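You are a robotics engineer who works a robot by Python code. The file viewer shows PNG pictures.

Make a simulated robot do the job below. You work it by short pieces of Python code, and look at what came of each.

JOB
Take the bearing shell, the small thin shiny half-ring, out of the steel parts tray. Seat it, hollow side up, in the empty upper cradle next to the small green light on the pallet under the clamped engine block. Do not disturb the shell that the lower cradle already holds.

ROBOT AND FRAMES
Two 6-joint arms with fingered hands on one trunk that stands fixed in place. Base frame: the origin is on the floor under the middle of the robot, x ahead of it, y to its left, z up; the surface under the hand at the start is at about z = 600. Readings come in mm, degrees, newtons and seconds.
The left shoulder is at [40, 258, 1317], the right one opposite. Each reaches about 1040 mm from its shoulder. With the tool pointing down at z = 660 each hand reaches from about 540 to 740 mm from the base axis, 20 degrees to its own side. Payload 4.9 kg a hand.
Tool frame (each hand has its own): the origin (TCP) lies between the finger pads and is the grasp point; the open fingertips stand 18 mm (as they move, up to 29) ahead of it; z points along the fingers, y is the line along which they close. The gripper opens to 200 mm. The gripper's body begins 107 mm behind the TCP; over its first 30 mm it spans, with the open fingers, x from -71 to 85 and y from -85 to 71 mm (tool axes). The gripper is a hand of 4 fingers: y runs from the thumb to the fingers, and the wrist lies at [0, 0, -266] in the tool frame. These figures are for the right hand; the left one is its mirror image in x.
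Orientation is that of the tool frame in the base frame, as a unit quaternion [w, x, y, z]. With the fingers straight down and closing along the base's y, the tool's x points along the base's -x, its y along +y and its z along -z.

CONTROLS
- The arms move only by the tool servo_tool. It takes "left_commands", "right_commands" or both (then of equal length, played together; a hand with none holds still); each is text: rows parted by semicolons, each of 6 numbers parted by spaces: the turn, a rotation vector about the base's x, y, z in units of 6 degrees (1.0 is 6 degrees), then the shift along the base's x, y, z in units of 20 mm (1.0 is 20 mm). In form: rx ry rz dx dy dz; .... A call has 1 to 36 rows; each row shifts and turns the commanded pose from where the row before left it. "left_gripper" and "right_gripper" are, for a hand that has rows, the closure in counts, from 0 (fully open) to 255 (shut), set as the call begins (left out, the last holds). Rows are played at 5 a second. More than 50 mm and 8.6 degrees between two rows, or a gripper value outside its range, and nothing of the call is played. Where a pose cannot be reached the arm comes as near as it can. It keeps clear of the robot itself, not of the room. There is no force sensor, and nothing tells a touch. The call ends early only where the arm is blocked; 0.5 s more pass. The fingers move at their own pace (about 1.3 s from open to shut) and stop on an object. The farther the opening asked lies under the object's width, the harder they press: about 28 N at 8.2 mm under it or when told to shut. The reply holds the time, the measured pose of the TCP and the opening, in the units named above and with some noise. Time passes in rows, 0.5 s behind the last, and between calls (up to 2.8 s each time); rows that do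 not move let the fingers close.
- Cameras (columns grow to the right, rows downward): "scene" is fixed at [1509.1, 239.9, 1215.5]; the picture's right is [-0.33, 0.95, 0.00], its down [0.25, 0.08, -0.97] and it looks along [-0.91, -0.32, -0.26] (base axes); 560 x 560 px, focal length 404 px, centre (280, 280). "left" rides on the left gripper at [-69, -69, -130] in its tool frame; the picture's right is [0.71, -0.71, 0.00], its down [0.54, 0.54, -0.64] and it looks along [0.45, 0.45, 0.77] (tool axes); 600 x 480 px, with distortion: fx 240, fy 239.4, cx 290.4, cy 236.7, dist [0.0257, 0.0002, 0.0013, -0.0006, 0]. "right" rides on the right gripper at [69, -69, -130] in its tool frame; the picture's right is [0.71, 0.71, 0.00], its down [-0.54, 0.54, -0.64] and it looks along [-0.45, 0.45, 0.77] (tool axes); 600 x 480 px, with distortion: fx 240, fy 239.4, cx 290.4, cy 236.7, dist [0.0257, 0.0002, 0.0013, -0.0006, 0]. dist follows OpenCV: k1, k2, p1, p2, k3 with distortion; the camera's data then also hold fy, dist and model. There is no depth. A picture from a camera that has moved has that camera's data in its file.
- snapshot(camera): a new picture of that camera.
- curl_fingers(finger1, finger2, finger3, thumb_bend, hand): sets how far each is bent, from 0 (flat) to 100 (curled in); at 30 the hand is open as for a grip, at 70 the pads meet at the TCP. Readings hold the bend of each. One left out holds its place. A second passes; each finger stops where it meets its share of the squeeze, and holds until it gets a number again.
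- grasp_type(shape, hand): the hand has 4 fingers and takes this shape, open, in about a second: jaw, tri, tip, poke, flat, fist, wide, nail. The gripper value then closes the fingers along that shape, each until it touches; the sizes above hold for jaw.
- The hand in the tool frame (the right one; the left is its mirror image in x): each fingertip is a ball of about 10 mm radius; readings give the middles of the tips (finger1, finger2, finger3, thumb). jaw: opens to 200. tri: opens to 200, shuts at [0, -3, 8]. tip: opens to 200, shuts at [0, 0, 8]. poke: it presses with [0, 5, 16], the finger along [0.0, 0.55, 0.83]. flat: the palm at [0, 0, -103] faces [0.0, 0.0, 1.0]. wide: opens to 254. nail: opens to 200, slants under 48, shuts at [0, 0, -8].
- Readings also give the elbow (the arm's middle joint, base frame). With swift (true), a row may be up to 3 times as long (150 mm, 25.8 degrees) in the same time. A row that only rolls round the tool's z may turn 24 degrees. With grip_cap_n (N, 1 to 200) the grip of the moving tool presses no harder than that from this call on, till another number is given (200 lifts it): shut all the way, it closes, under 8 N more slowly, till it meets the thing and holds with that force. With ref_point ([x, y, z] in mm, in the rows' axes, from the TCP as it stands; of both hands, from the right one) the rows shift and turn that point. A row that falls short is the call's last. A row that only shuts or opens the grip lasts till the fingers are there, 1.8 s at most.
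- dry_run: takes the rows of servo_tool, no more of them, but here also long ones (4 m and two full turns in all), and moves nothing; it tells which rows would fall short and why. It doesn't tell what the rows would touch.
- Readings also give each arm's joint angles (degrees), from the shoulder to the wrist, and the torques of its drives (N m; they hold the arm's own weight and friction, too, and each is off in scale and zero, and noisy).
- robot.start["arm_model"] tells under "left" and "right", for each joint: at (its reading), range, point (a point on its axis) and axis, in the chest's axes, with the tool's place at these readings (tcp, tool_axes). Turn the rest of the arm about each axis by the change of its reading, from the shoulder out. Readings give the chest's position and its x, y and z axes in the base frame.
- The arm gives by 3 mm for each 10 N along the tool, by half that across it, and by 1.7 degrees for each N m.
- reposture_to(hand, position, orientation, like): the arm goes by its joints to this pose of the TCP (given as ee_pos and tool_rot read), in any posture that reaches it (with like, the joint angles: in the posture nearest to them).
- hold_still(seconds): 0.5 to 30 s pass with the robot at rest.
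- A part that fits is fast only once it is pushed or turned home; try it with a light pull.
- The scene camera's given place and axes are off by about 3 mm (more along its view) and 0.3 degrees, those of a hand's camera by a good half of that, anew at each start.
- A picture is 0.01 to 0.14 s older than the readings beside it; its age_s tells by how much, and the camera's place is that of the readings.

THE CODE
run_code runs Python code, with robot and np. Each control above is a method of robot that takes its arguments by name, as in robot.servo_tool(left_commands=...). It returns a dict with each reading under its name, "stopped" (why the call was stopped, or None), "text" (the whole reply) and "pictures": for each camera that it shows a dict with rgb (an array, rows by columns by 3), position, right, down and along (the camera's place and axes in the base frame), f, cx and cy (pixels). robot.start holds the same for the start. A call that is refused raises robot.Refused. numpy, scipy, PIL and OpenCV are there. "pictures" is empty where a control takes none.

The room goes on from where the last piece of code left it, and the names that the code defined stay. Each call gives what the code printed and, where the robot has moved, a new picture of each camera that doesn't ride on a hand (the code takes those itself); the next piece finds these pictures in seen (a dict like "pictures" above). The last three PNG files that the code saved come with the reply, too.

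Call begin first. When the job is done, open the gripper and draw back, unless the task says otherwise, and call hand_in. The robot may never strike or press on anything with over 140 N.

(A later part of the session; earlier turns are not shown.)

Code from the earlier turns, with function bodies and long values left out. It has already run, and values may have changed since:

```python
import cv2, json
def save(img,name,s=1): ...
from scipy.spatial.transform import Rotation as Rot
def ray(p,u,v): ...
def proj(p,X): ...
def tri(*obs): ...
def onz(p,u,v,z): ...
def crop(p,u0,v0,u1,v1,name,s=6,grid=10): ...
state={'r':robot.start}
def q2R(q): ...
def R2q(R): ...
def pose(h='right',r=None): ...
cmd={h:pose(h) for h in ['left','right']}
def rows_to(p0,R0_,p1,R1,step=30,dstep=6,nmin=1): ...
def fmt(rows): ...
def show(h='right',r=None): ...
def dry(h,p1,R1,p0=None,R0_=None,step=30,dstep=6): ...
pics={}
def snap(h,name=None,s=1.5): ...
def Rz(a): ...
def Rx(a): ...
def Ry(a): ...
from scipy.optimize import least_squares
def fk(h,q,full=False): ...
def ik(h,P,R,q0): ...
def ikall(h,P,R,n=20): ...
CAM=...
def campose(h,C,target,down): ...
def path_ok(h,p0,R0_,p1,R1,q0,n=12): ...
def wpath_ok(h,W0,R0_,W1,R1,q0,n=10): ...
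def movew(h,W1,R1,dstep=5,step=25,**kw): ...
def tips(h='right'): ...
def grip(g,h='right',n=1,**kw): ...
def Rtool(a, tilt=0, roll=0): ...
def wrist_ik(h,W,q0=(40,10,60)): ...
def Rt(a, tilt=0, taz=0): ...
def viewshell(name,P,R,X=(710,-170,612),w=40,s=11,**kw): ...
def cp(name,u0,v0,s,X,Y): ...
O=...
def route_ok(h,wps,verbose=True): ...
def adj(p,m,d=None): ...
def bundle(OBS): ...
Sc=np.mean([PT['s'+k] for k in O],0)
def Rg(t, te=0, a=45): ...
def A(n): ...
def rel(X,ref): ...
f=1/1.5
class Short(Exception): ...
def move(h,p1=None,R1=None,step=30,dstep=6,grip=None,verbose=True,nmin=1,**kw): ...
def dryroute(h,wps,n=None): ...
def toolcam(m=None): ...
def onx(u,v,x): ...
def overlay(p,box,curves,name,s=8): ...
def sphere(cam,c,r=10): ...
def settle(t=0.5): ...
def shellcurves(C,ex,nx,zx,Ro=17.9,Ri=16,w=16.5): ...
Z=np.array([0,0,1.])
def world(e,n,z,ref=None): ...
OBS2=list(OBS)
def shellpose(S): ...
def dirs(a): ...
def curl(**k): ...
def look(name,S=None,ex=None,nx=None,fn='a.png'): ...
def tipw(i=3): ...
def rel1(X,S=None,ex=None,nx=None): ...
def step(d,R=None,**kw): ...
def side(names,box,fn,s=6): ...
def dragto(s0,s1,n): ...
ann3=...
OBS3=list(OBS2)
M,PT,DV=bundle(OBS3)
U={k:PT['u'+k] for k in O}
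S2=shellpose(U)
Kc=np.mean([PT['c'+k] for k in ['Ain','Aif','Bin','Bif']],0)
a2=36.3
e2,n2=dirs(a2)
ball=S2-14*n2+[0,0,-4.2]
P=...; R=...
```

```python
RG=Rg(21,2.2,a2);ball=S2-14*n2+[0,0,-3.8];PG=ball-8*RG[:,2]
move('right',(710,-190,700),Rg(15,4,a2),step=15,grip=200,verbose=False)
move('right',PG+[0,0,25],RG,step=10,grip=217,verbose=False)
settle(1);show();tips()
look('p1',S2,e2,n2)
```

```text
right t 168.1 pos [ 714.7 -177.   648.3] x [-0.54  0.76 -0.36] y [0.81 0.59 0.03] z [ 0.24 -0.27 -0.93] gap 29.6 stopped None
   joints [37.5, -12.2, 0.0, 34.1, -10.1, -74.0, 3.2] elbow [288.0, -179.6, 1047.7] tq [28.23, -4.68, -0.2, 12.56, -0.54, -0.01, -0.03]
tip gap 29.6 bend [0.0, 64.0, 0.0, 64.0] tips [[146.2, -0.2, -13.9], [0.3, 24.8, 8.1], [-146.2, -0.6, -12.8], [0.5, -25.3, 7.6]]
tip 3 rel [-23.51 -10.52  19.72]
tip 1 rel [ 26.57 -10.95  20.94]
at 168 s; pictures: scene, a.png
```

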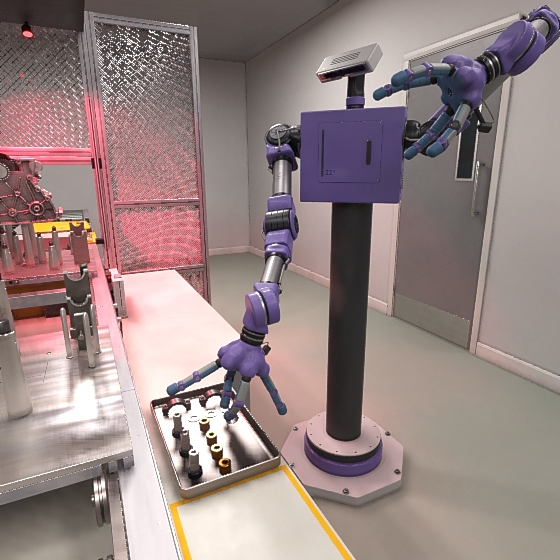

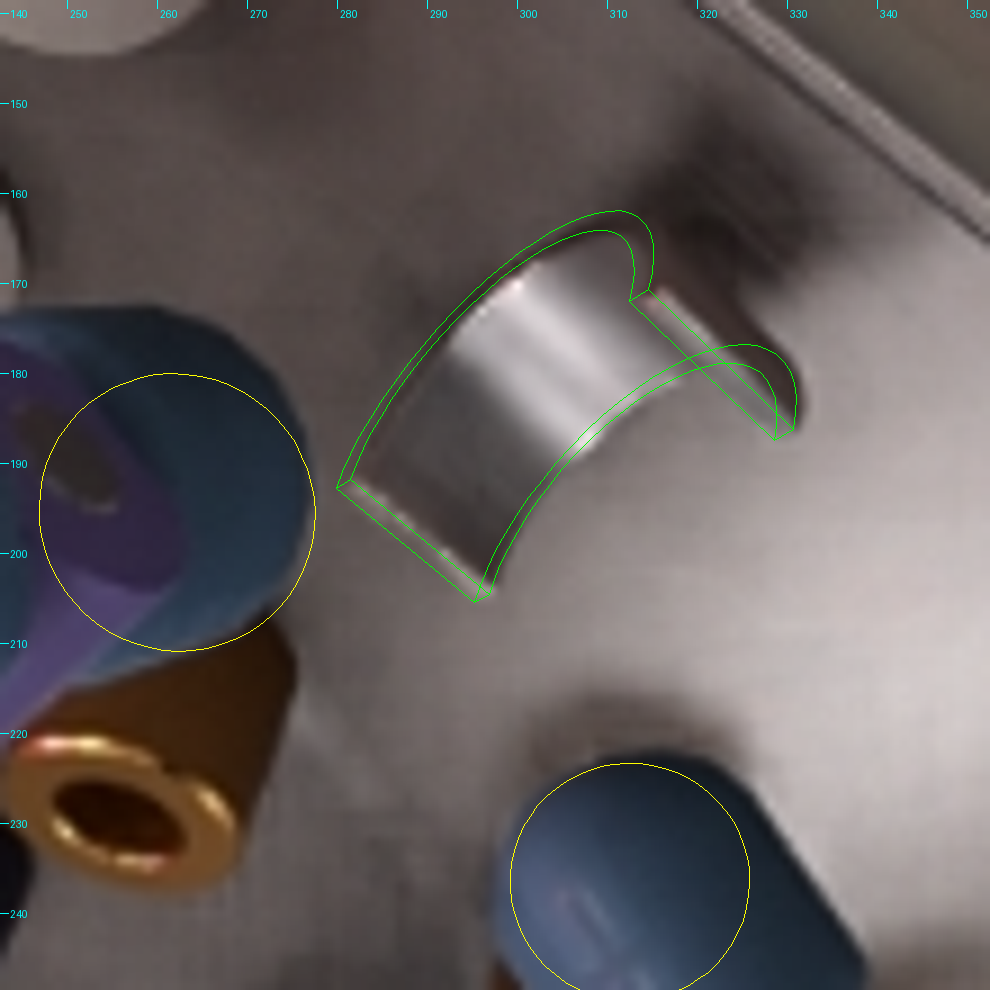

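```python
def toolfrompic(p):
    C=np.stack([p['right'],p['down'],p['along']],1);R=C@CAM['right'][1];u,s,vt=np.linalg.svd(R);R=u@vt
    return p['position']-R@CAM['right'][0],R
for n in ['d1','d2','d3','p1']:
    print(n,toolfrompic(pics[n])[0])
Pp,Rp=toolfrompic(pics['p1']);Pm,Rm=pose('right')
print('pic',Pp,'read',Pm,'cmd',cmd['right'][0])
print('rot',Rot.from_matrix(Rp@RG.T).as_rotvec(degrees=True),Rot.from_matrix(Rm@RG.T).as_rotvec(degrees=True))
print('fk',fk('right',state['r']['right_joint angles'])[0])
for P_,R_ in [(Pp,Rp),(Pm,Rm)]:
    print(rel1(P_+R_@[0,0,8],S2,e2,n2))
for i in range(3):
    settle();p=snap('right');print(pose('right')[0],toolfrompic(p)[0])
```

```text
d1 [ 771.18 -149.42  651.4 ]
d2 [ 775.03 -148.93  632.65]
d3 [ 774.65 -149.15  632.22]
p1 [ 713.91 -176.95  649.45]
pic [ 713.91 -176.95  649.45] read [ 714.7 -177.   648.3] cmd [ 714.92 -180.39  649.16]
rot [-0.36  0.24  0.04] [-0.36  0.18 -0.08]
fk [ 714.04 -178.48  649.33]
[  1.17 -10.65  21.5 ]
[  1.78 -11.16  20.34]
[ 714.7 -177.   648.3] [ 713.91 -176.95  649.46]
[ 714.8 -176.9  648.4] [ 713.93 -176.94  649.47]
[ 714.8 -176.9  648.4] [ 713.92 -176.95  649.46]
at 170 s; pictures: scene
```

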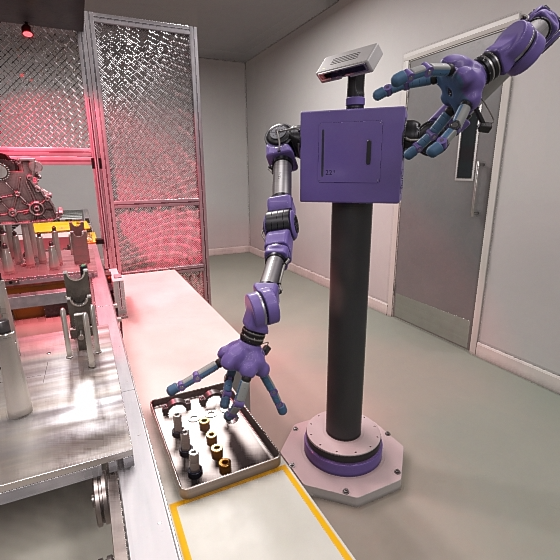

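```python
def look(name,S,ex,nx,fn='a.png',box=None):
    p=snap('right');pics[name]=p
    c=A(name);Pm,Rm=pose('right');Pp,Rp=toolfrompic(p);ft=state['r']['right_fingertips']
    mid=(np.array(ft[1])+ft[3])/2
    print('pinch mid rel: read',rel1(Pm+Rm@mid,S,ex,nx),'pic',rel1(Pp+Rp@mid,S,ex,nx),'tips',ft[3],ft[1],'gap',state['r']['right_finger_gap'],'tq',state['r']['right_joint torques'])
    box=box or (235,160,345,270)
    overlay(p,box,[(proj(c,x),'lime') for x in shellcurves(S,ex,nx,Z)]+[(sphere(toolcam(),ft[i]),'yellow') for i in (1,3)],fn,9)
def nudge(d,R=None,step=3,**kw):
    return move('right',cmd['right'][0]+np.array(d,float),R,step=step,dstep=2,verbose=False,**kw)
nudge(-1.4*e2-3.0*n2+[0,0,-10],step=4)
look('p2',S2,e2,n2)
nudge([0,0,-11])
settle()
look('p3',S2,e2,n2,'b.png')
```

```text
pinch mid rel: read [ -0.55 -14.42  10.13] pic [  0.18 -13.84  11.23] tips [0.5, -25.3, 7.6] [0.3, 24.8, 8.1] gap 29.6 tq [28.41, -3.96, -0.18, 12.88, -0.44, -0.03, -0.08]
pinch mid rel: read [ -0.16 -13.71  -0.67] pic [ -0.81 -14.92  -0.43] tips [0.5, -25.3, 7.6] [0.3, 24.8, 8.1] gap 29.6 tq [28.55, -3.87, -0.24, 12.02, -0.48, -0.01, -0.07]
at 172 s; pictures: scene, a.png, b.png
```

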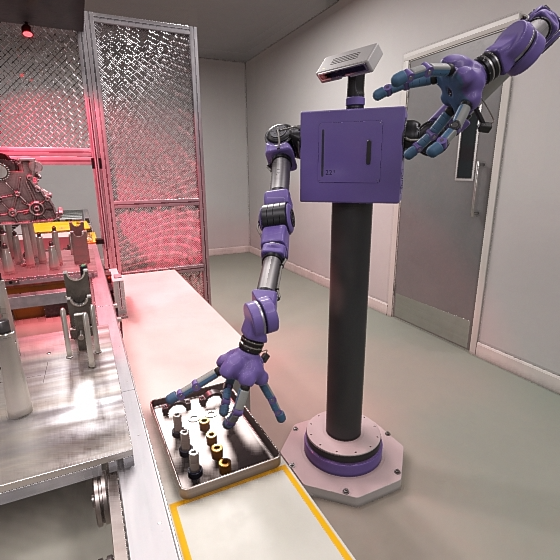

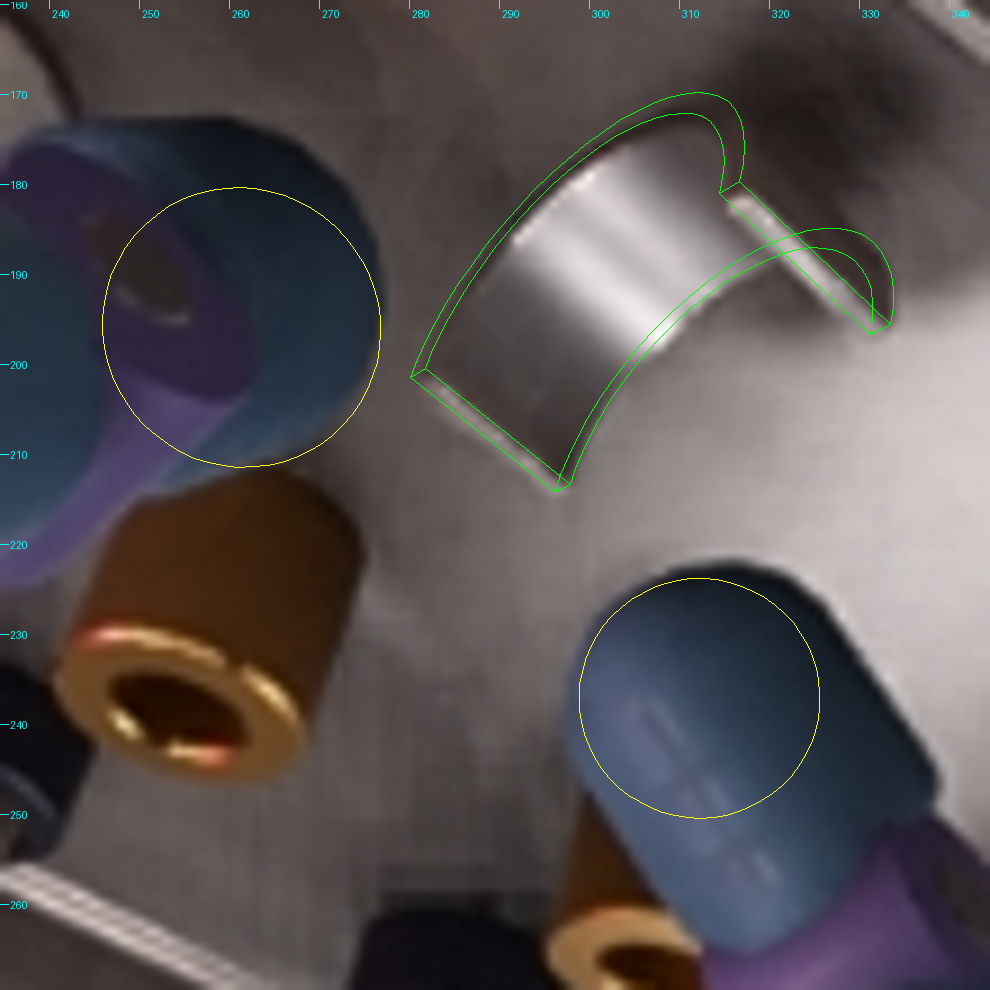

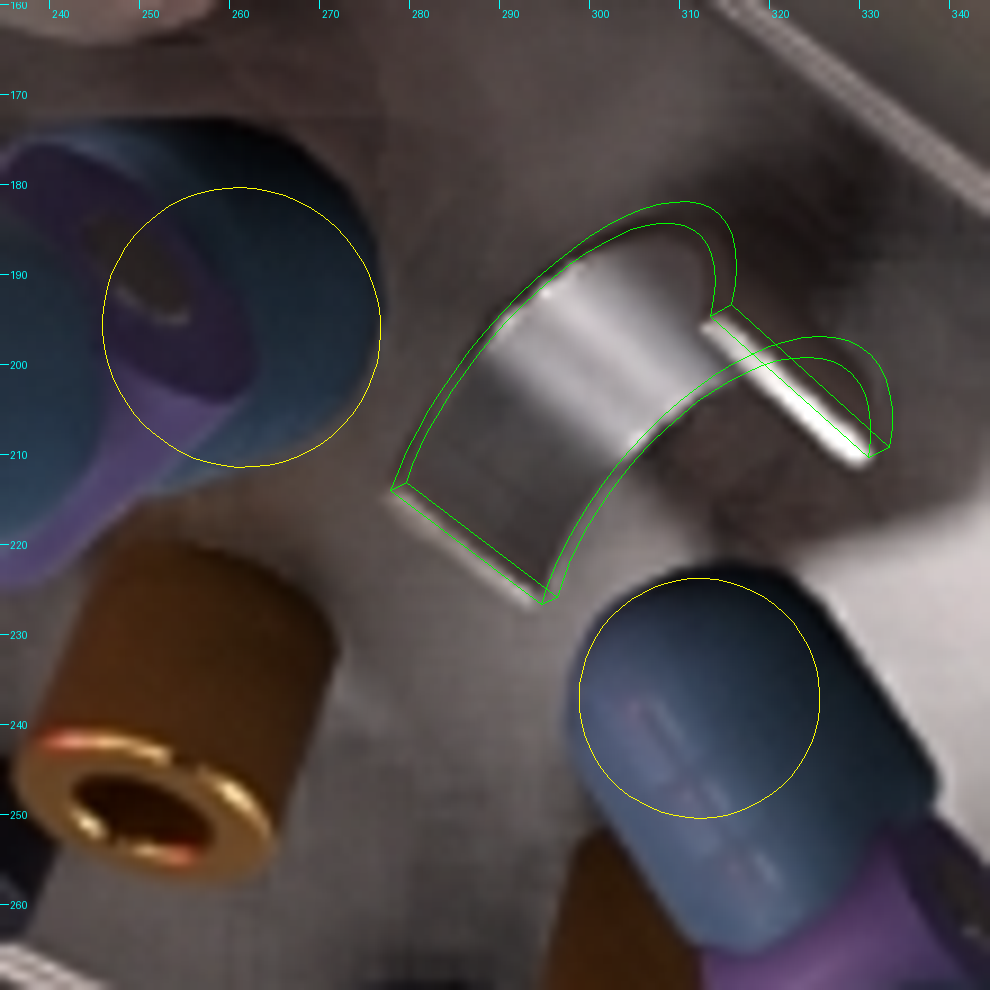

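```python
nudge([0,0,-1.6]);settle()
look('p4',S2,e2,n2)
nudge([0,0,-1.6]);settle()
look('p5',S2,e2,n2,'a.png')
def shift(n0,n1_,box):
    a=cv2.cvtColor(pics[n0]['rgb'],cv2.COLOR_RGB2GRAY).astype(np.float32);b=cv2.cvtColor(pics[n1_]['rgb'],cv2.COLOR_RGB2GRAY).astype(np.float32)
    u0,v0,u1,v1=box;Wm=np.array([[1,0,u0],[0,1,v0]],np.float32)
    try:
        _,Wm=cv2.findTransformECC(a[v0:v1,u0:u1],b,Wm,cv2.MOTION_TRANSLATION,(3,100,1e-5),None,1)
        return Wm[:,2]-[u0,v0]
    except Exception as ex: return None
for n in ['p4','p5']: print(n,'thumb',shift('p3',n,(235,178,265,208)),'f2',shift('p3',n,(315,245,345,275)),'shell',shift('p3',n,(285,185,335,216)))
```

```text
pinch mid rel: read [ -0.89 -14.54  -1.87] pic [  0.21 -15.34  -1.01] tips [0.5, -25.3, 7.6] [0.3, 24.8, 8.1] gap 29.6 tq [28.68, -4.55, -0.07, 11.89, -0.5, 0.0, -0.04]
pinch mid rel: read [ -0.01 -15.94  -2.55] pic [  1.8  -16.13  -3.04] tips [-0.4, -23.2, 8.0] [0.3, 24.8, 8.1] gap 29.9 tq [27.87, -4.02, -0.05, 10.52, -0.24, 0.17, -0.03]
p4 thumb [0.06 0.03] f2 [0.02 0.02] shell [1.28 0.59]
p5 thumb [0.31 0.55] f2 [-0.02  0.01] shell [1.18 1.7 ]
at 174 s; pictures: scene, a.png
```

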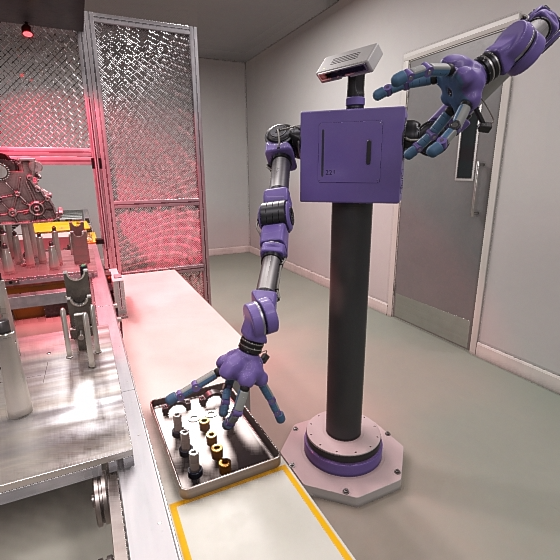

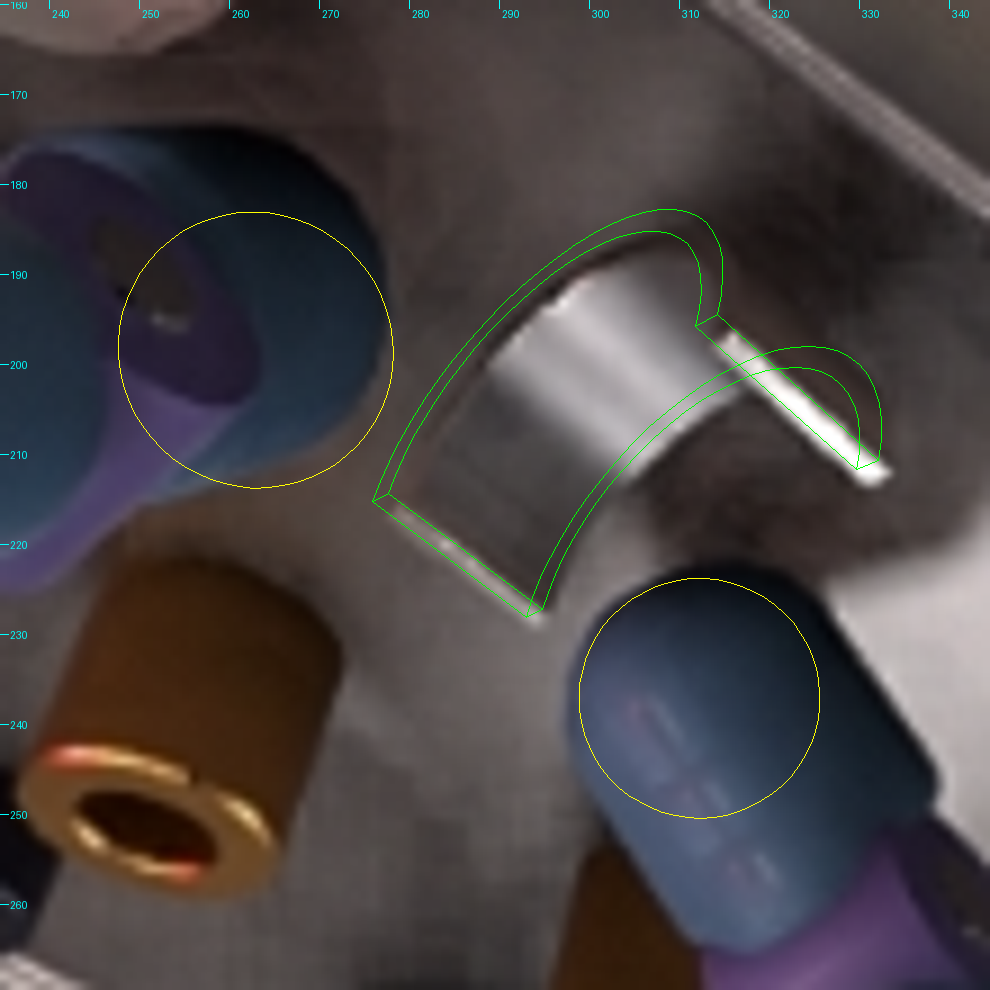

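```python
nudge(0.8*n2+[0,0,1.1]);settle()
look('p6',S2,e2,n2,'a.png')
grip(255,n=3,grip_cap_n=6)
settle(1);tips()
look('p7',S2,e2,n2,'b.png')
```

```text
pinch mid rel: read [  0.   -14.8   -2.62] pic [  1.36 -14.66  -2.42] tips [0.2, -24.8, 8.3] [0.3, 24.8, 8.1] gap 30.7 tq [28.68, -4.16, -0.19, 12.13, -0.51, 0.01, -0.02]
tip gap 11.9 bend [16.0, 68.0, 14.0, 68.0] tips [[130.2, -0.2, -0.9], [0.1, 16.2, 8.3], [-133.6, 0.2, -4.0], [0.0, -16.2, 7.9]]
tip gap 11.9 bend [16.0, 68.0, 15.0, 68.0] tips [[130.4, -0.1, -2.2], [0.1, 16.2, 8.3], [-132.1, 0.3, -3.8], [0.0, -16.2, 7.9]]
pinch mid rel: read [ -0.06 -15.03  -2.36] pic [  1.35 -14.83  -2.24] tips [0.0, -16.2, 7.9] [0.1, 16.2, 8.3] gap 11.9 tq [29.05, -4.15, -0.14, 11.72, -0.46, 0.01, -0.06]
at 178 s; pictures: scene, a.png, b.png
```

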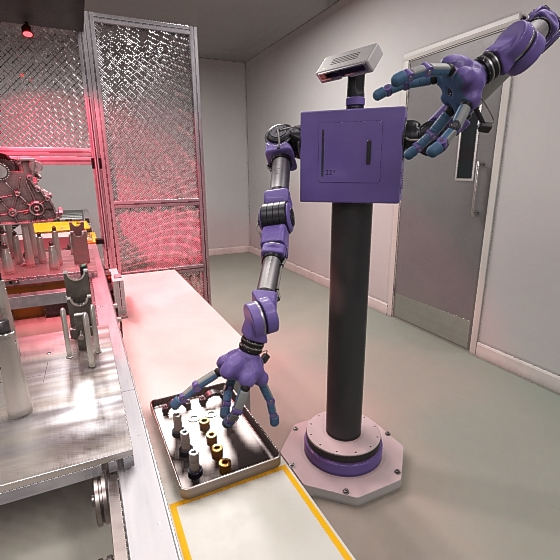

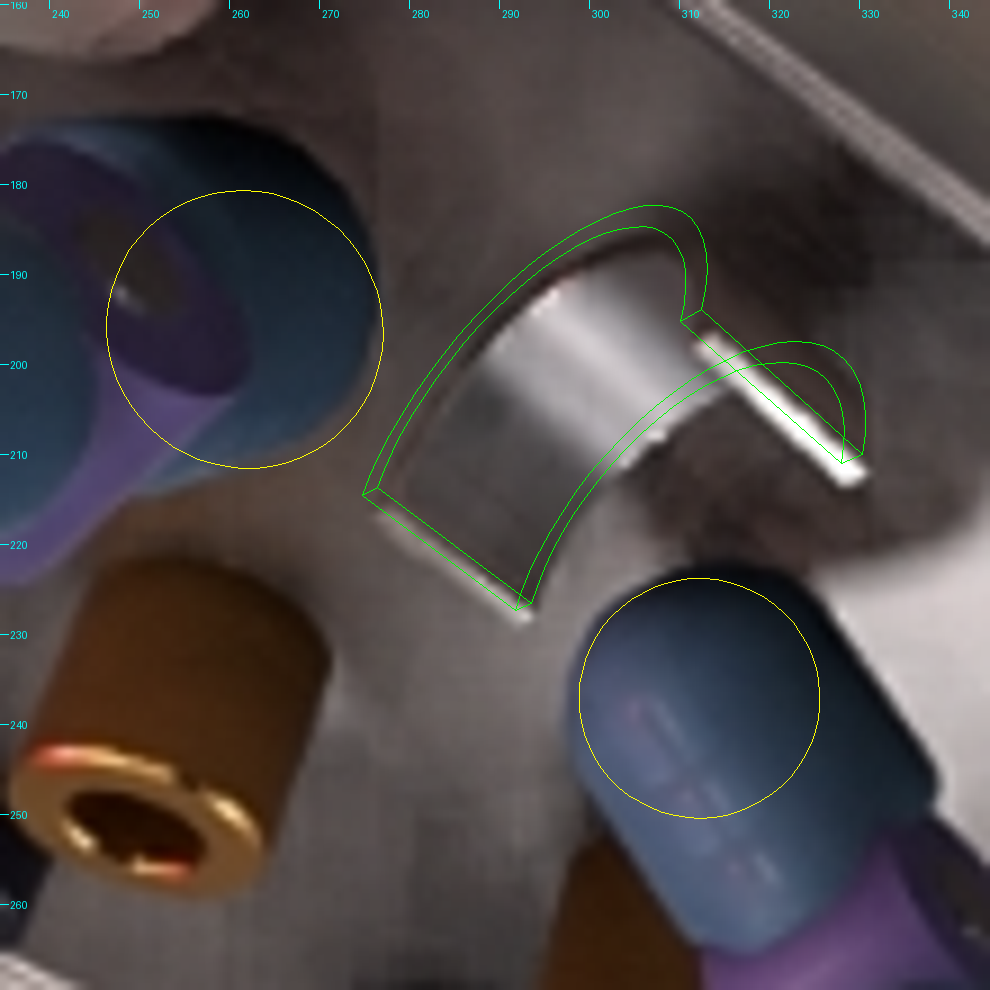

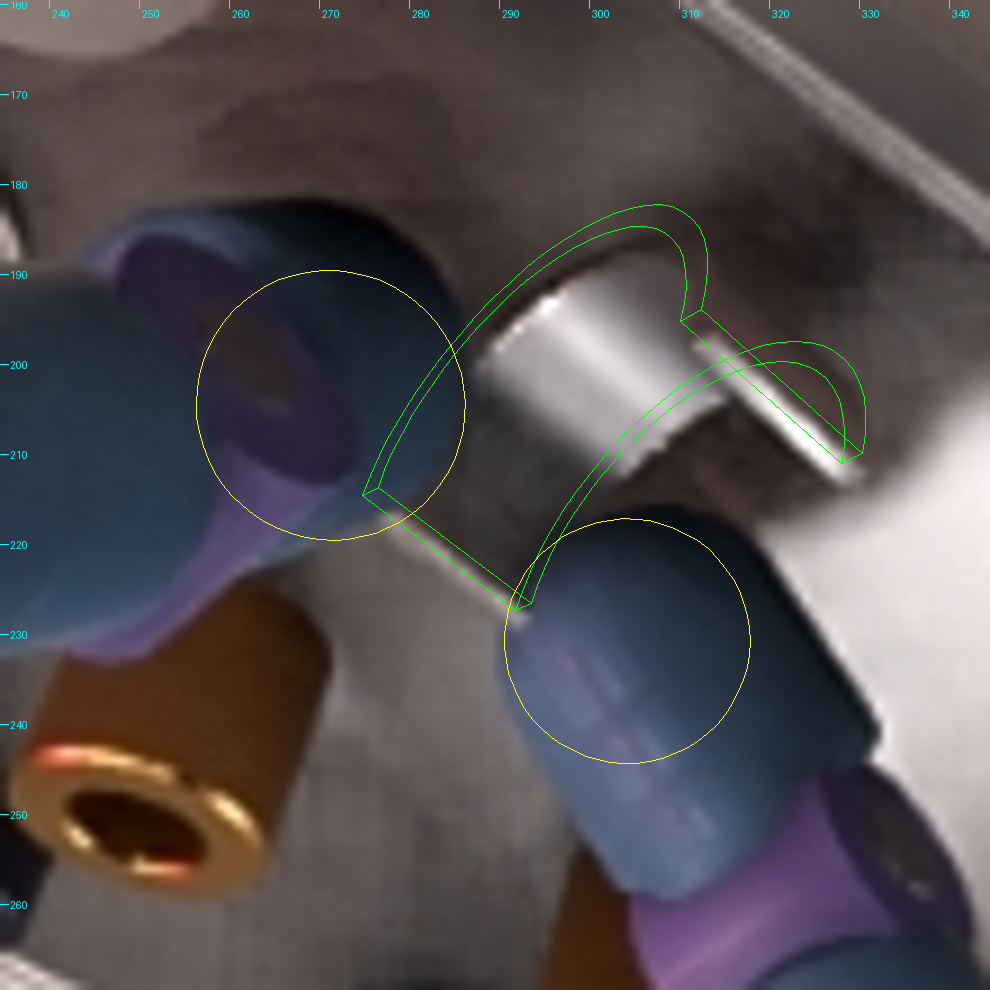

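```python
nudge([0,0,4],step=1.5)
pics['p8']=snap('right')
nudge([0,-1,8],step=3);settle()
pics['p9']=snap('right');tips()
side(['p7','p8','p9'],(260,172,340,252),'b.png')
for n in ['p8','p9']: print(n,'shell',shift('p7',n,(308,192,335,216)))
```

```text
tip gap 11.9 bend [16.0, 68.0, 15.0, 68.0] tips [[130.4, -0.1, -2.2], [0.1, 16.2, 8.3], [-132.1, 0.3, -3.8], [0.0, -16.2, 7.9]]
p8 shell None
p9 shell [-15.17  -8.33]
at 180 s; pictures: scene, b.png
```

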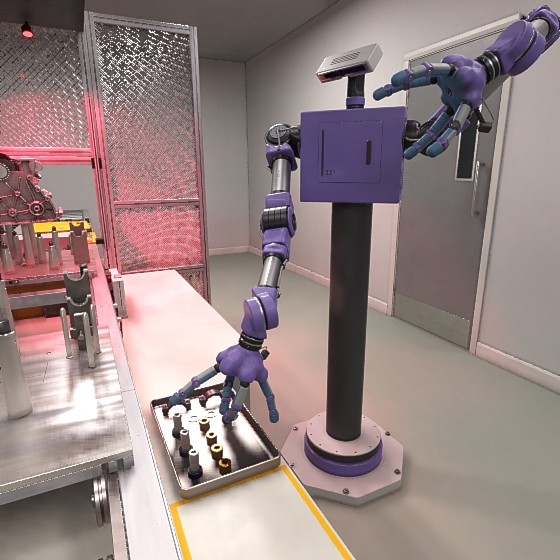

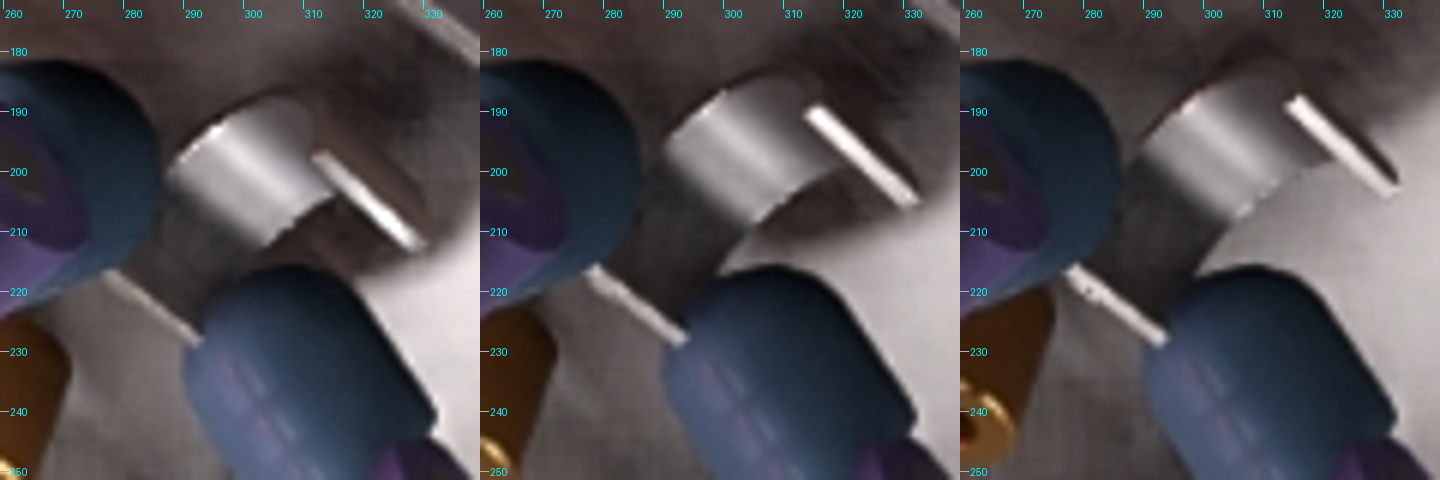

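```python
settle(2);pics['p10']=snap('right')
settle(3);pics['p11']=snap('right');tips()
side(['p9','p10','p11'],(260,162,340,242),'b.png')
```

```text
tip gap 12.4 bend [15.0, 67.0, 15.0, 68.0] tips [[131.8, -0.4, -2.1], [-0.2, 17.2, 7.7], [-132.1, 0.3, -3.8], [-0.4, -14.8, 7.7]]
at 185 s; pictures: scene, b.png
```

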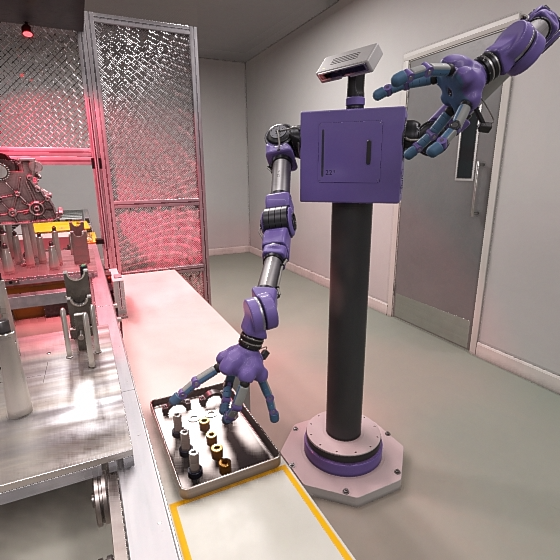

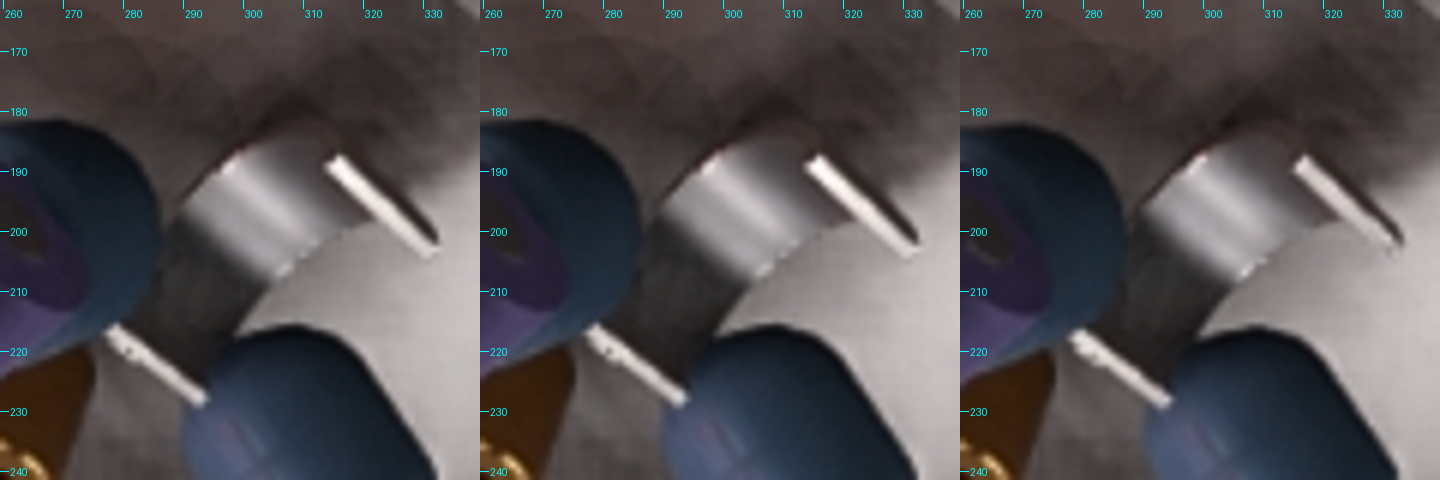

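```python
grip(255,n=3,grip_cap_n=12);settle(1);tips()
pics['p12']=snap('right')
nudge([0,0,8],step=8);nudge([0,0,-8],step=8);settle(1);tips()
pics['p13']=snap('right')
side(['p11','p12','p13'],(260,162,340,242),'b.png')
```

```text
tip gap 13.4 bend [22.0, 67.0, 22.0, 67.0] tips [[122.2, -0.5, 2.5], [-0.1, 15.6, 8.0], [-122.8, 0.3, 3.5], [0.1, -15.3, 6.2]]
tip gap 13.4 bend [23.0, 67.0, 23.0, 67.0] tips [[118.7, -0.5, 5.0], [-0.1, 15.6, 8.0], [-119.3, 1.0, 5.2], [0.1, -15.3, 6.2]]
tip gap 12.3 bend [24.0, 68.0, 24.0, 67.0] tips [[118.0, -0.3, 5.2], [-0.1, 15.6, 8.0], [-119.3, 1.0, 5.2], [0.7, -14.2, 7.6]]
at 189 s; pictures: scene, b.png
```

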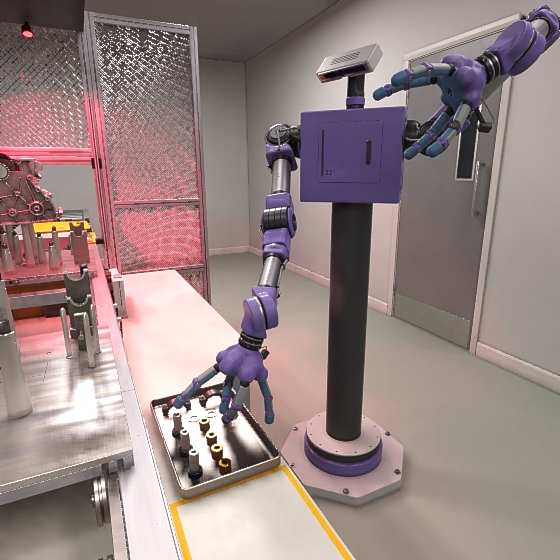

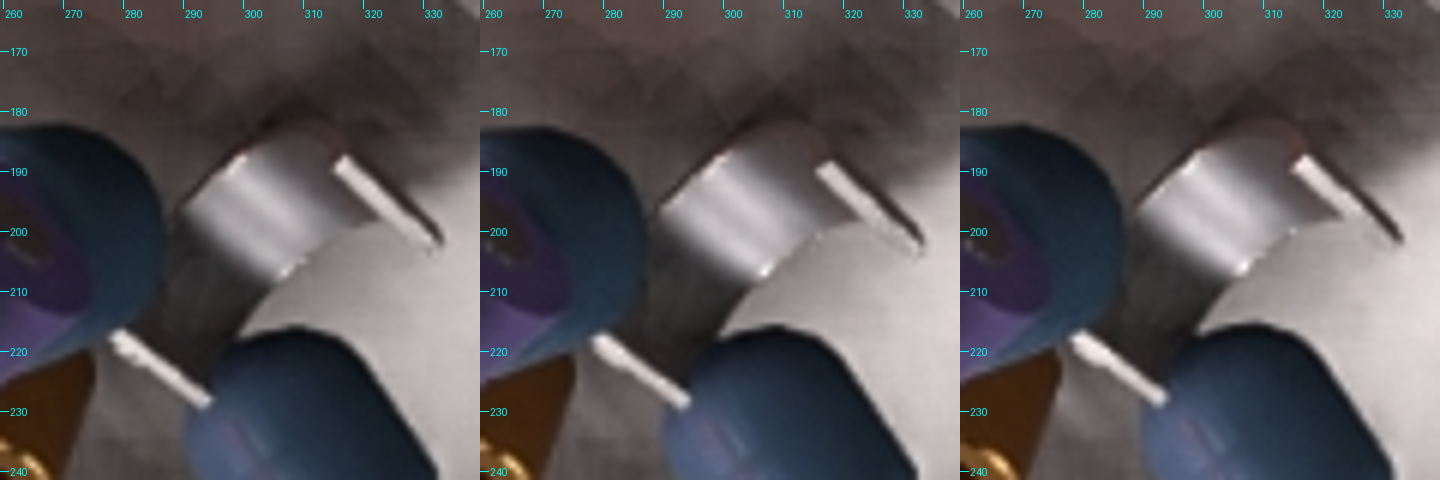

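```python
wps=[(cmd['right'][0]+[0,-12,50],Rg(19,3,a2)),((712,-235,760),Rg(15,6,40)),((715,-290,850),Rg(14,8,45))]
print(dryroute('right',wps))
for P,R in wps: move('right',P,R,step=10,dstep=2,verbose=False)
settle();show();tips()
p=snap('right','q1')
crop(p,265,170,345,240,'a.png',12)
```

```text
every row is in reach
right t 196.2 pos [ 715.2 -287.1  849.7] x [-0.66  0.71 -0.24] y [0.7  0.7  0.13] z [ 0.26 -0.08 -0.96] gap 13.0 stopped None
   joints [30.4, 0.9, 0.0, 77.8, 33.6, -113.8, -7.3] elbow [254.9, -266.1, 1011.4] tq [27.18, 0.3, -0.28, 13.83, -0.26, 0.24, -0.08]
tip gap 13.0 bend [24.0, 68.0, 24.0, 67.0] tips [[118.0, -0.3, 5.2], [0.1, 15.1, 7.8], [-119.3, 1.0, 5.2], [0.2, -16.2, 7.8]]
at 196 s; pictures: scene, q1.png, a.png
```

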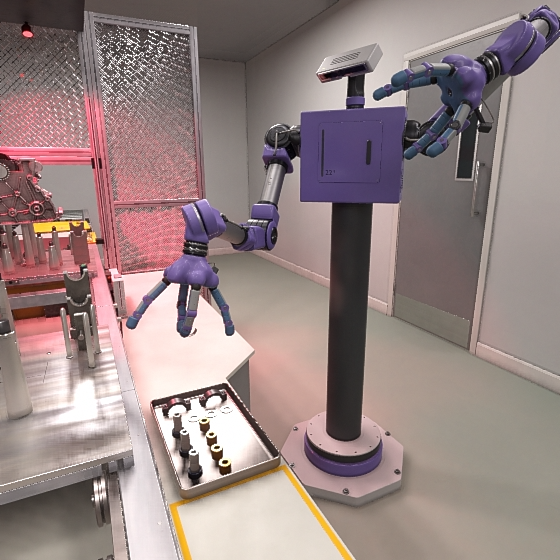

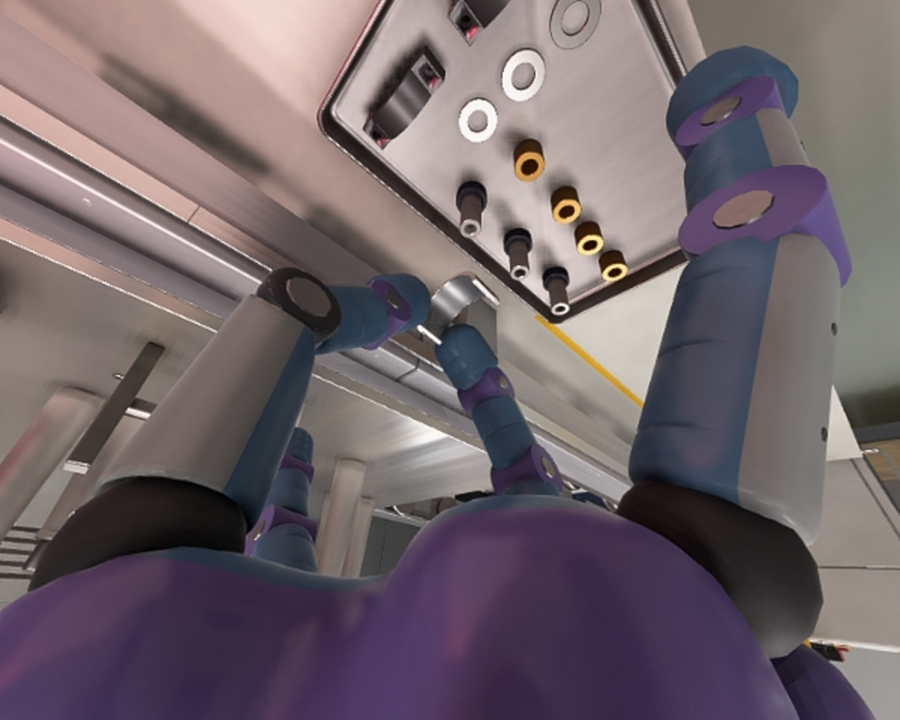

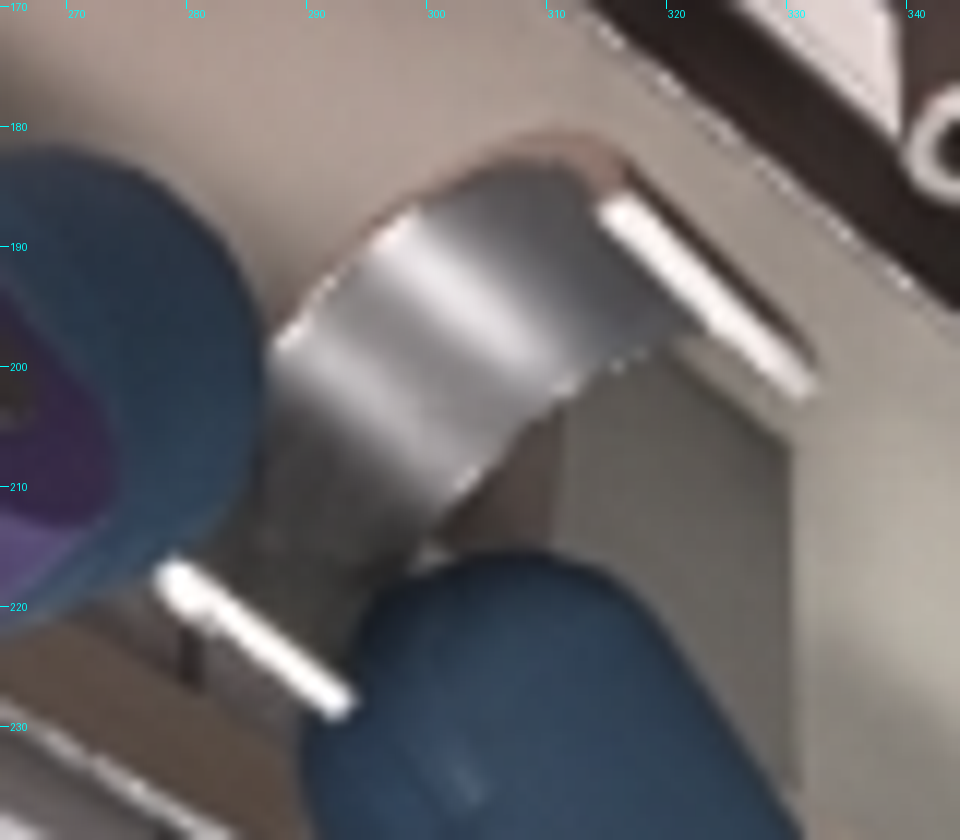

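```python
TC=toolcam()
W2=8.25;RM=16.95
def fitshell(cam,corn,edges,x0,prior=None,verbose=True):
    th_=np.linspace(-.1,np.pi+.1,200)
    def parts(x):
        R=Rot.from_rotvec(x[3:],degrees=True).as_matrix()@x0[1]
        return x[:3],R[:,0],R[:,1],R[:,2]
    def f(x):
        C,ex,nx,zx=parts(x);r=[]
        for k,uv in corn.items():
            X=C+(W2 if k[1]=='f' else -W2)*ex+(RM if k[0]=='A' else -RM)*nx
            r+=list((proj(cam,X)[0]-uv)/0.4)
        for (s,rad),pts in edges.items():
            cv=proj(cam,C+s*W2*ex+rad*(np.outer(np.cos(th_),nx)-np.outer(np.sin(th_),zx)))
            for uv in pts:
                i=min(np.argmin(((cv-uv)**2).sum(1)),len(cv)-2);t=cv[i+1]-cv[i];t/=np.linalg.norm(t);d=uv-cv[i]
                r.append((t[0]*d[1]-t[1]*d[0])/0.5)
        if prior: r+=list(prior(C,ex,nx,zx))
        return np.array(r)
    s=least_squares(f,np.r_[x0[0],0,0,0]);sd=np.sqrt(np.diag(np.linalg.inv(s.jac.T@s.jac)))
    C,ex,nx,zx=parts(s.x)
    if verbose: print('C',C,'e',np.round(ex,3),'n',np.round(nx,3),'up',np.round(zx,3),'sd',sd,'rms',np.sqrt(np.mean(s.fun**2)).round(2))
    return C,np.stack([ex,nx,zx],1)
def px(u0,v0,s,*pts): return [np.array([u0+X/s-.5,v0+Y/s-.5]) for X,Y in pts]
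F2=np.stack([e2,n2,Z],1)
x0=(RG.T@(S2-(S2-15*n2+[0,0,-2.4]-8*RG[:,2])),RG.T@F2)
print('expected at grasp',x0[0],x0[1].T)
corn=dict(zip(['An','Af','Bn','Bf'],px(235,160,9,(703,340),(860,480),(380,512),(529,619))))
C0,F0=fitshell(TC,corn,{(-1,16):px(235,160,9,(560,286),(490,352),(640,250)),(1,16):px(235,160,9,(720,404),(665,436),(620,474),(560,550))},x0)
corn=dict(zip(['An','Af','Bn','Bf'],px(265,170,12,(609,203),(812,392),(163,567),(347,709))))
edges={(-1,17.9):px(265,170,12,(555,129),(500,148)),(-1,16):px(265,170,12,(540,160),(420,206),(330,287),(275,350)),(1,16):px(265,170,12,(650,348),(565,394),(470,490),(420,545))}
C1,F1=fitshell(TC,corn,edges,x0)
print('rel rot in shell axes',Rot.from_matrix(F0.T@F1).as_rotvec(degrees=True))
print('B end',C0-RM*F0[:,1],C1-RM*F1[:,1])
overlay(pics['q1'],(265,170,345,240),[(proj(TC,x),'lime') for x in shellcurves(C1,*F1.T)],'a.png',12)
```

```text
expected at grasp [13.14  0.09  0.39] [[ 0.01  1.    0.04]
 [ 0.93  0.   -0.36]
 [-0.36  0.04 -0.93]]
C [11.48  1.48  2.52] e [-0.01  1.    0.04] n [ 0.94  0.02 -0.35] up [-0.35  0.04 -0.94] sd [0.54 0.67 1.29 0.65 0.78 0.53] rms 0.62
C [13.39  1.77  6.97] e [-0.02  1.    0.03] n [ 1.    0.02 -0.03] up [-0.03  0.03 -1.  ] sd [0.4  0.53 1.09 0.71 1.17 0.55] rms 0.98
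rel rot in shell axes [-18.62  -0.85  -0.59]
B end [-4.4   1.15  8.43] [-3.55  1.44  7.5 ]
at 196 s; pictures: a.png
```

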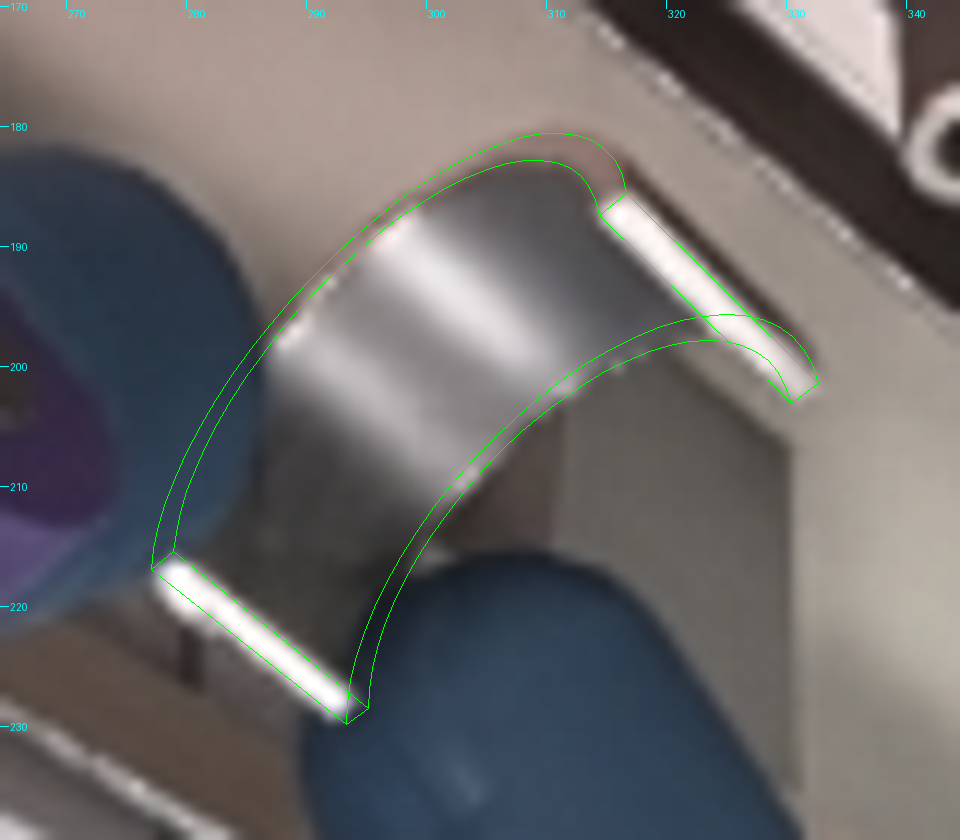

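```python
pins={'p_a':[('k0',228,388),('k1',291,412)],'p_b':[('k0',278,380),('k1',367,409)],'p_c':[('k0',327,354),('k1',405,382)],'p_d':[('k0',300,398),('k1',365,421)],'p_e':[('k0',345,402),('k1',405,428)],'p_f':[('k0',407,405),('k1',472,432)],'wire':[('k0',464,270),('k1',557,302)]}
for nm,obs in pins.items():
    X,e=tri(*[(A(n),u*f-.17,v*f-.17) for n,u,v in obs]);print(nm,X,rel(X,Kc),e)
save(pics['k2']['rgb'],'a.png',1.5)
CS=np.array([14.7,0.2,4.6]);FS=F1.copy()
aK=45.0;eK,nK=dirs(aK);FK=np.stack([eK,nK,Z],1)
RP=FK@FS.T;print(RP,Rot.from_matrix(RP@Rg(0,0,45).T).as_rotvec(degrees=True))
PP=Kc+[0,0,-1.1]-RP@CS;print(PP)
print([np.round(rel(PP+RP@np.array(x),Kc)) for x in state['r']['right_fingertips']])
wps=[((730,-340,980),Rg(14,14,45)),((735,-420,1045),Rg(14,10,45)),((735,-540,1045),Rg(9,5,45)),(PP+[0,0,62],Rg(4,3,45)),(PP+[0,0,35],RP),(PP,RP)]
print(dryroute('right',wps));route_ok('right',wps)
```

```text
p_a [1064.29 -809.27  924.83] [  87.18 -390.96  924.83] [0.2, 0.2]
p_b [ 909.5  -649.72  997.67] [  90.55 -168.69  997.67] [1.3, 1.3]
p_c [ 935.78 -619.94  941.55] [ 130.19 -166.22  941.55] [0.8, 0.8]
p_d [1044.6  -686.53  942.2 ] [ 160.05 -290.25  942.2 ] [1.3, 1.3]
p_e [1081.38 -632.96  926.43] [ 223.94 -278.37  926.43] [0.6, 0.6]
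p_f [1041.81 -531.73  944.77] [ 267.54 -178.81  944.77] [0.2, 0.2]
wire [ 820.81 -465.23  913.49] [158.29  24.48 913.49] [0.2, 0.2]
[[-0.72  0.69  0.04]
 [ 0.69  0.72 -0.  ]
 [-0.03  0.03 -1.  ]] [-0.13 -2.4   1.09]
[ 736.44 -604.8   976.98]
[array([ -2., 103., 968.]), array([ 15., -14., 970.]), array([   3., -134.,  976.]), array([-16., -15., 969.])]
every row is in reach
[ 730. -340.  980.] True [  37.14   10.58    0.     85.21   56.33 -128.88    1.99] 8
[ 735. -420. 1045.] True [  45.87   18.      0.     79.28   66.85 -139.25    4.71] 8
[ 735. -540. 1045.] True [  55.71   26.36    0.     59.15   66.67 -135.42   -8.81] 8
[ 736.44 -604.8  1038.98] True [  68.99   28.47    0.     34.21   55.6  -125.25  -24.7 ] 8
[ 736.44 -604.8  1011.98] True [  73.61   27.38    0.     22.66   48.16 -117.85  -31.66] 8
[ 736.44 -604.8   976.98] True [  73.03   27.08    0.     18.66   44.76 -111.24  -35.48] 8
at 196 s; pictures: scene, a.png
```

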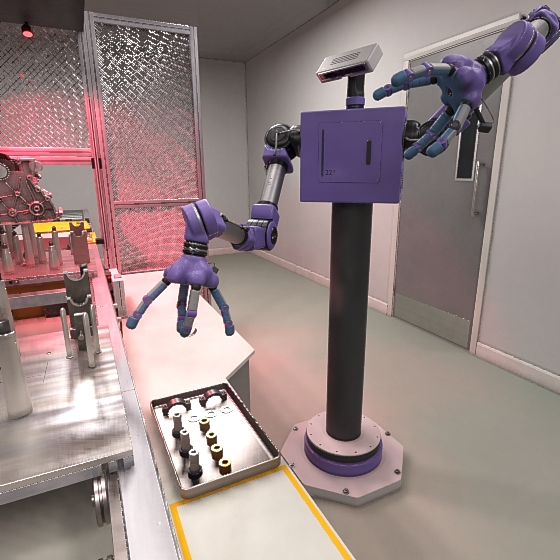

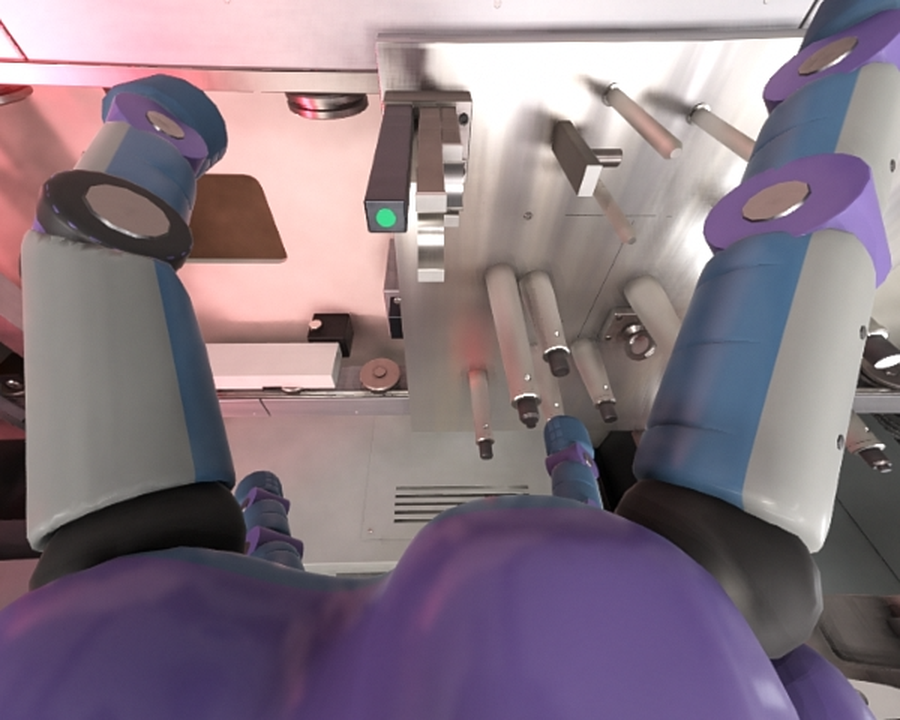

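```python
RP=Rz(45)@Rx(-2)@Rz(-45)@FK@FS.T
PP=Kc+[0,0,-1.1]-RP@CS
wps=[((730,-340,980),Rg(14,14,45)),((735,-420,1045),Rg(14,10,45)),((735,-540,1045),Rg(9,5,45)),(PP+[0,0,62],Rg(5,3,45)),(PP+[0,0,38],RP)]
for i,(P,R) in enumerate(wps):
    move('right',P,R,step=12 if i<4 else 6,dstep=2,verbose=False)
settle();show();tips()
p=snap('right','r1')
def cradlecurves():
    out=[]
    for h in 'AB': out.append(np.array([PT['c'+h+k] for k in ['in','if','of','on','in']]))
    out.append(np.array([PT['cP'+k] for k in ['An','Af','Bf','Bn','An']]))
    th_=np.linspace(0,np.pi,30)
    for s in (-1,1): out.append(Kc+s*8.5*eK+19.15*(np.outer(np.cos(th_),nK)-np.outer(np.sin(th_),Z)))
    return out
def lookK(name,box,fn='a.png',s=8):
    c=A(name);Pp,Rp=toolfrompic(pics[name]);Pm,Rm=pose('right')
    print('shell centre rel cradle: pic',rel1(Pp+Rp@CS,Kc,eK,nK),'read',rel1(Pm+Rm@CS,Kc,eK,nK),'rot',Rot.from_matrix(FK.T@Rp@FS).as_rotvec(degrees=True),'tq',state['r']['right_joint torques'])
    overlay(pics[name],box,[(proj(c,x),'red') for x in cradlecurves()]+[(proj(TC,x),'lime') for x in shellcurves(C1,*F1.T)],fn,s)
lookK('r1',(240,120,370,245))
```

```text
right t 207.1 pos [ 735.5 -603.3 1014.2] x [-0.72  0.69 -0.07] y [0.69 0.72 0.03] z [ 0.07 -0.03 -1.  ] gap 14.2 stopped None
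   joints [67.2, 27.7, 0.0, 33.9, 52.8, -122.4, -27.2] elbow [359.3, -429.8, 1219.9] tq [32.11, 6.51, -0.28, 13.92, -0.09, 0.08, -0.01]
tip gap 14.2 bend [24.0, 68.0, 25.0, 67.0] tips [[119.0, -0.1, 5.7], [-0.4, 16.2, 8.0], [-117.8, 0.1, 5.4], [-0.5, -14.7, 7.5]]
shell centre rel cradle: pic [ 2.58  1.37 36.12] read [ 0.4   1.5  35.51] rot [-2.58  0.16  0.04] tq [32.11, 6.51, -0.28, 13.92, -0.09, 0.08, -0.01]
at 207 s; pictures: scene, r1.png, a.png
```

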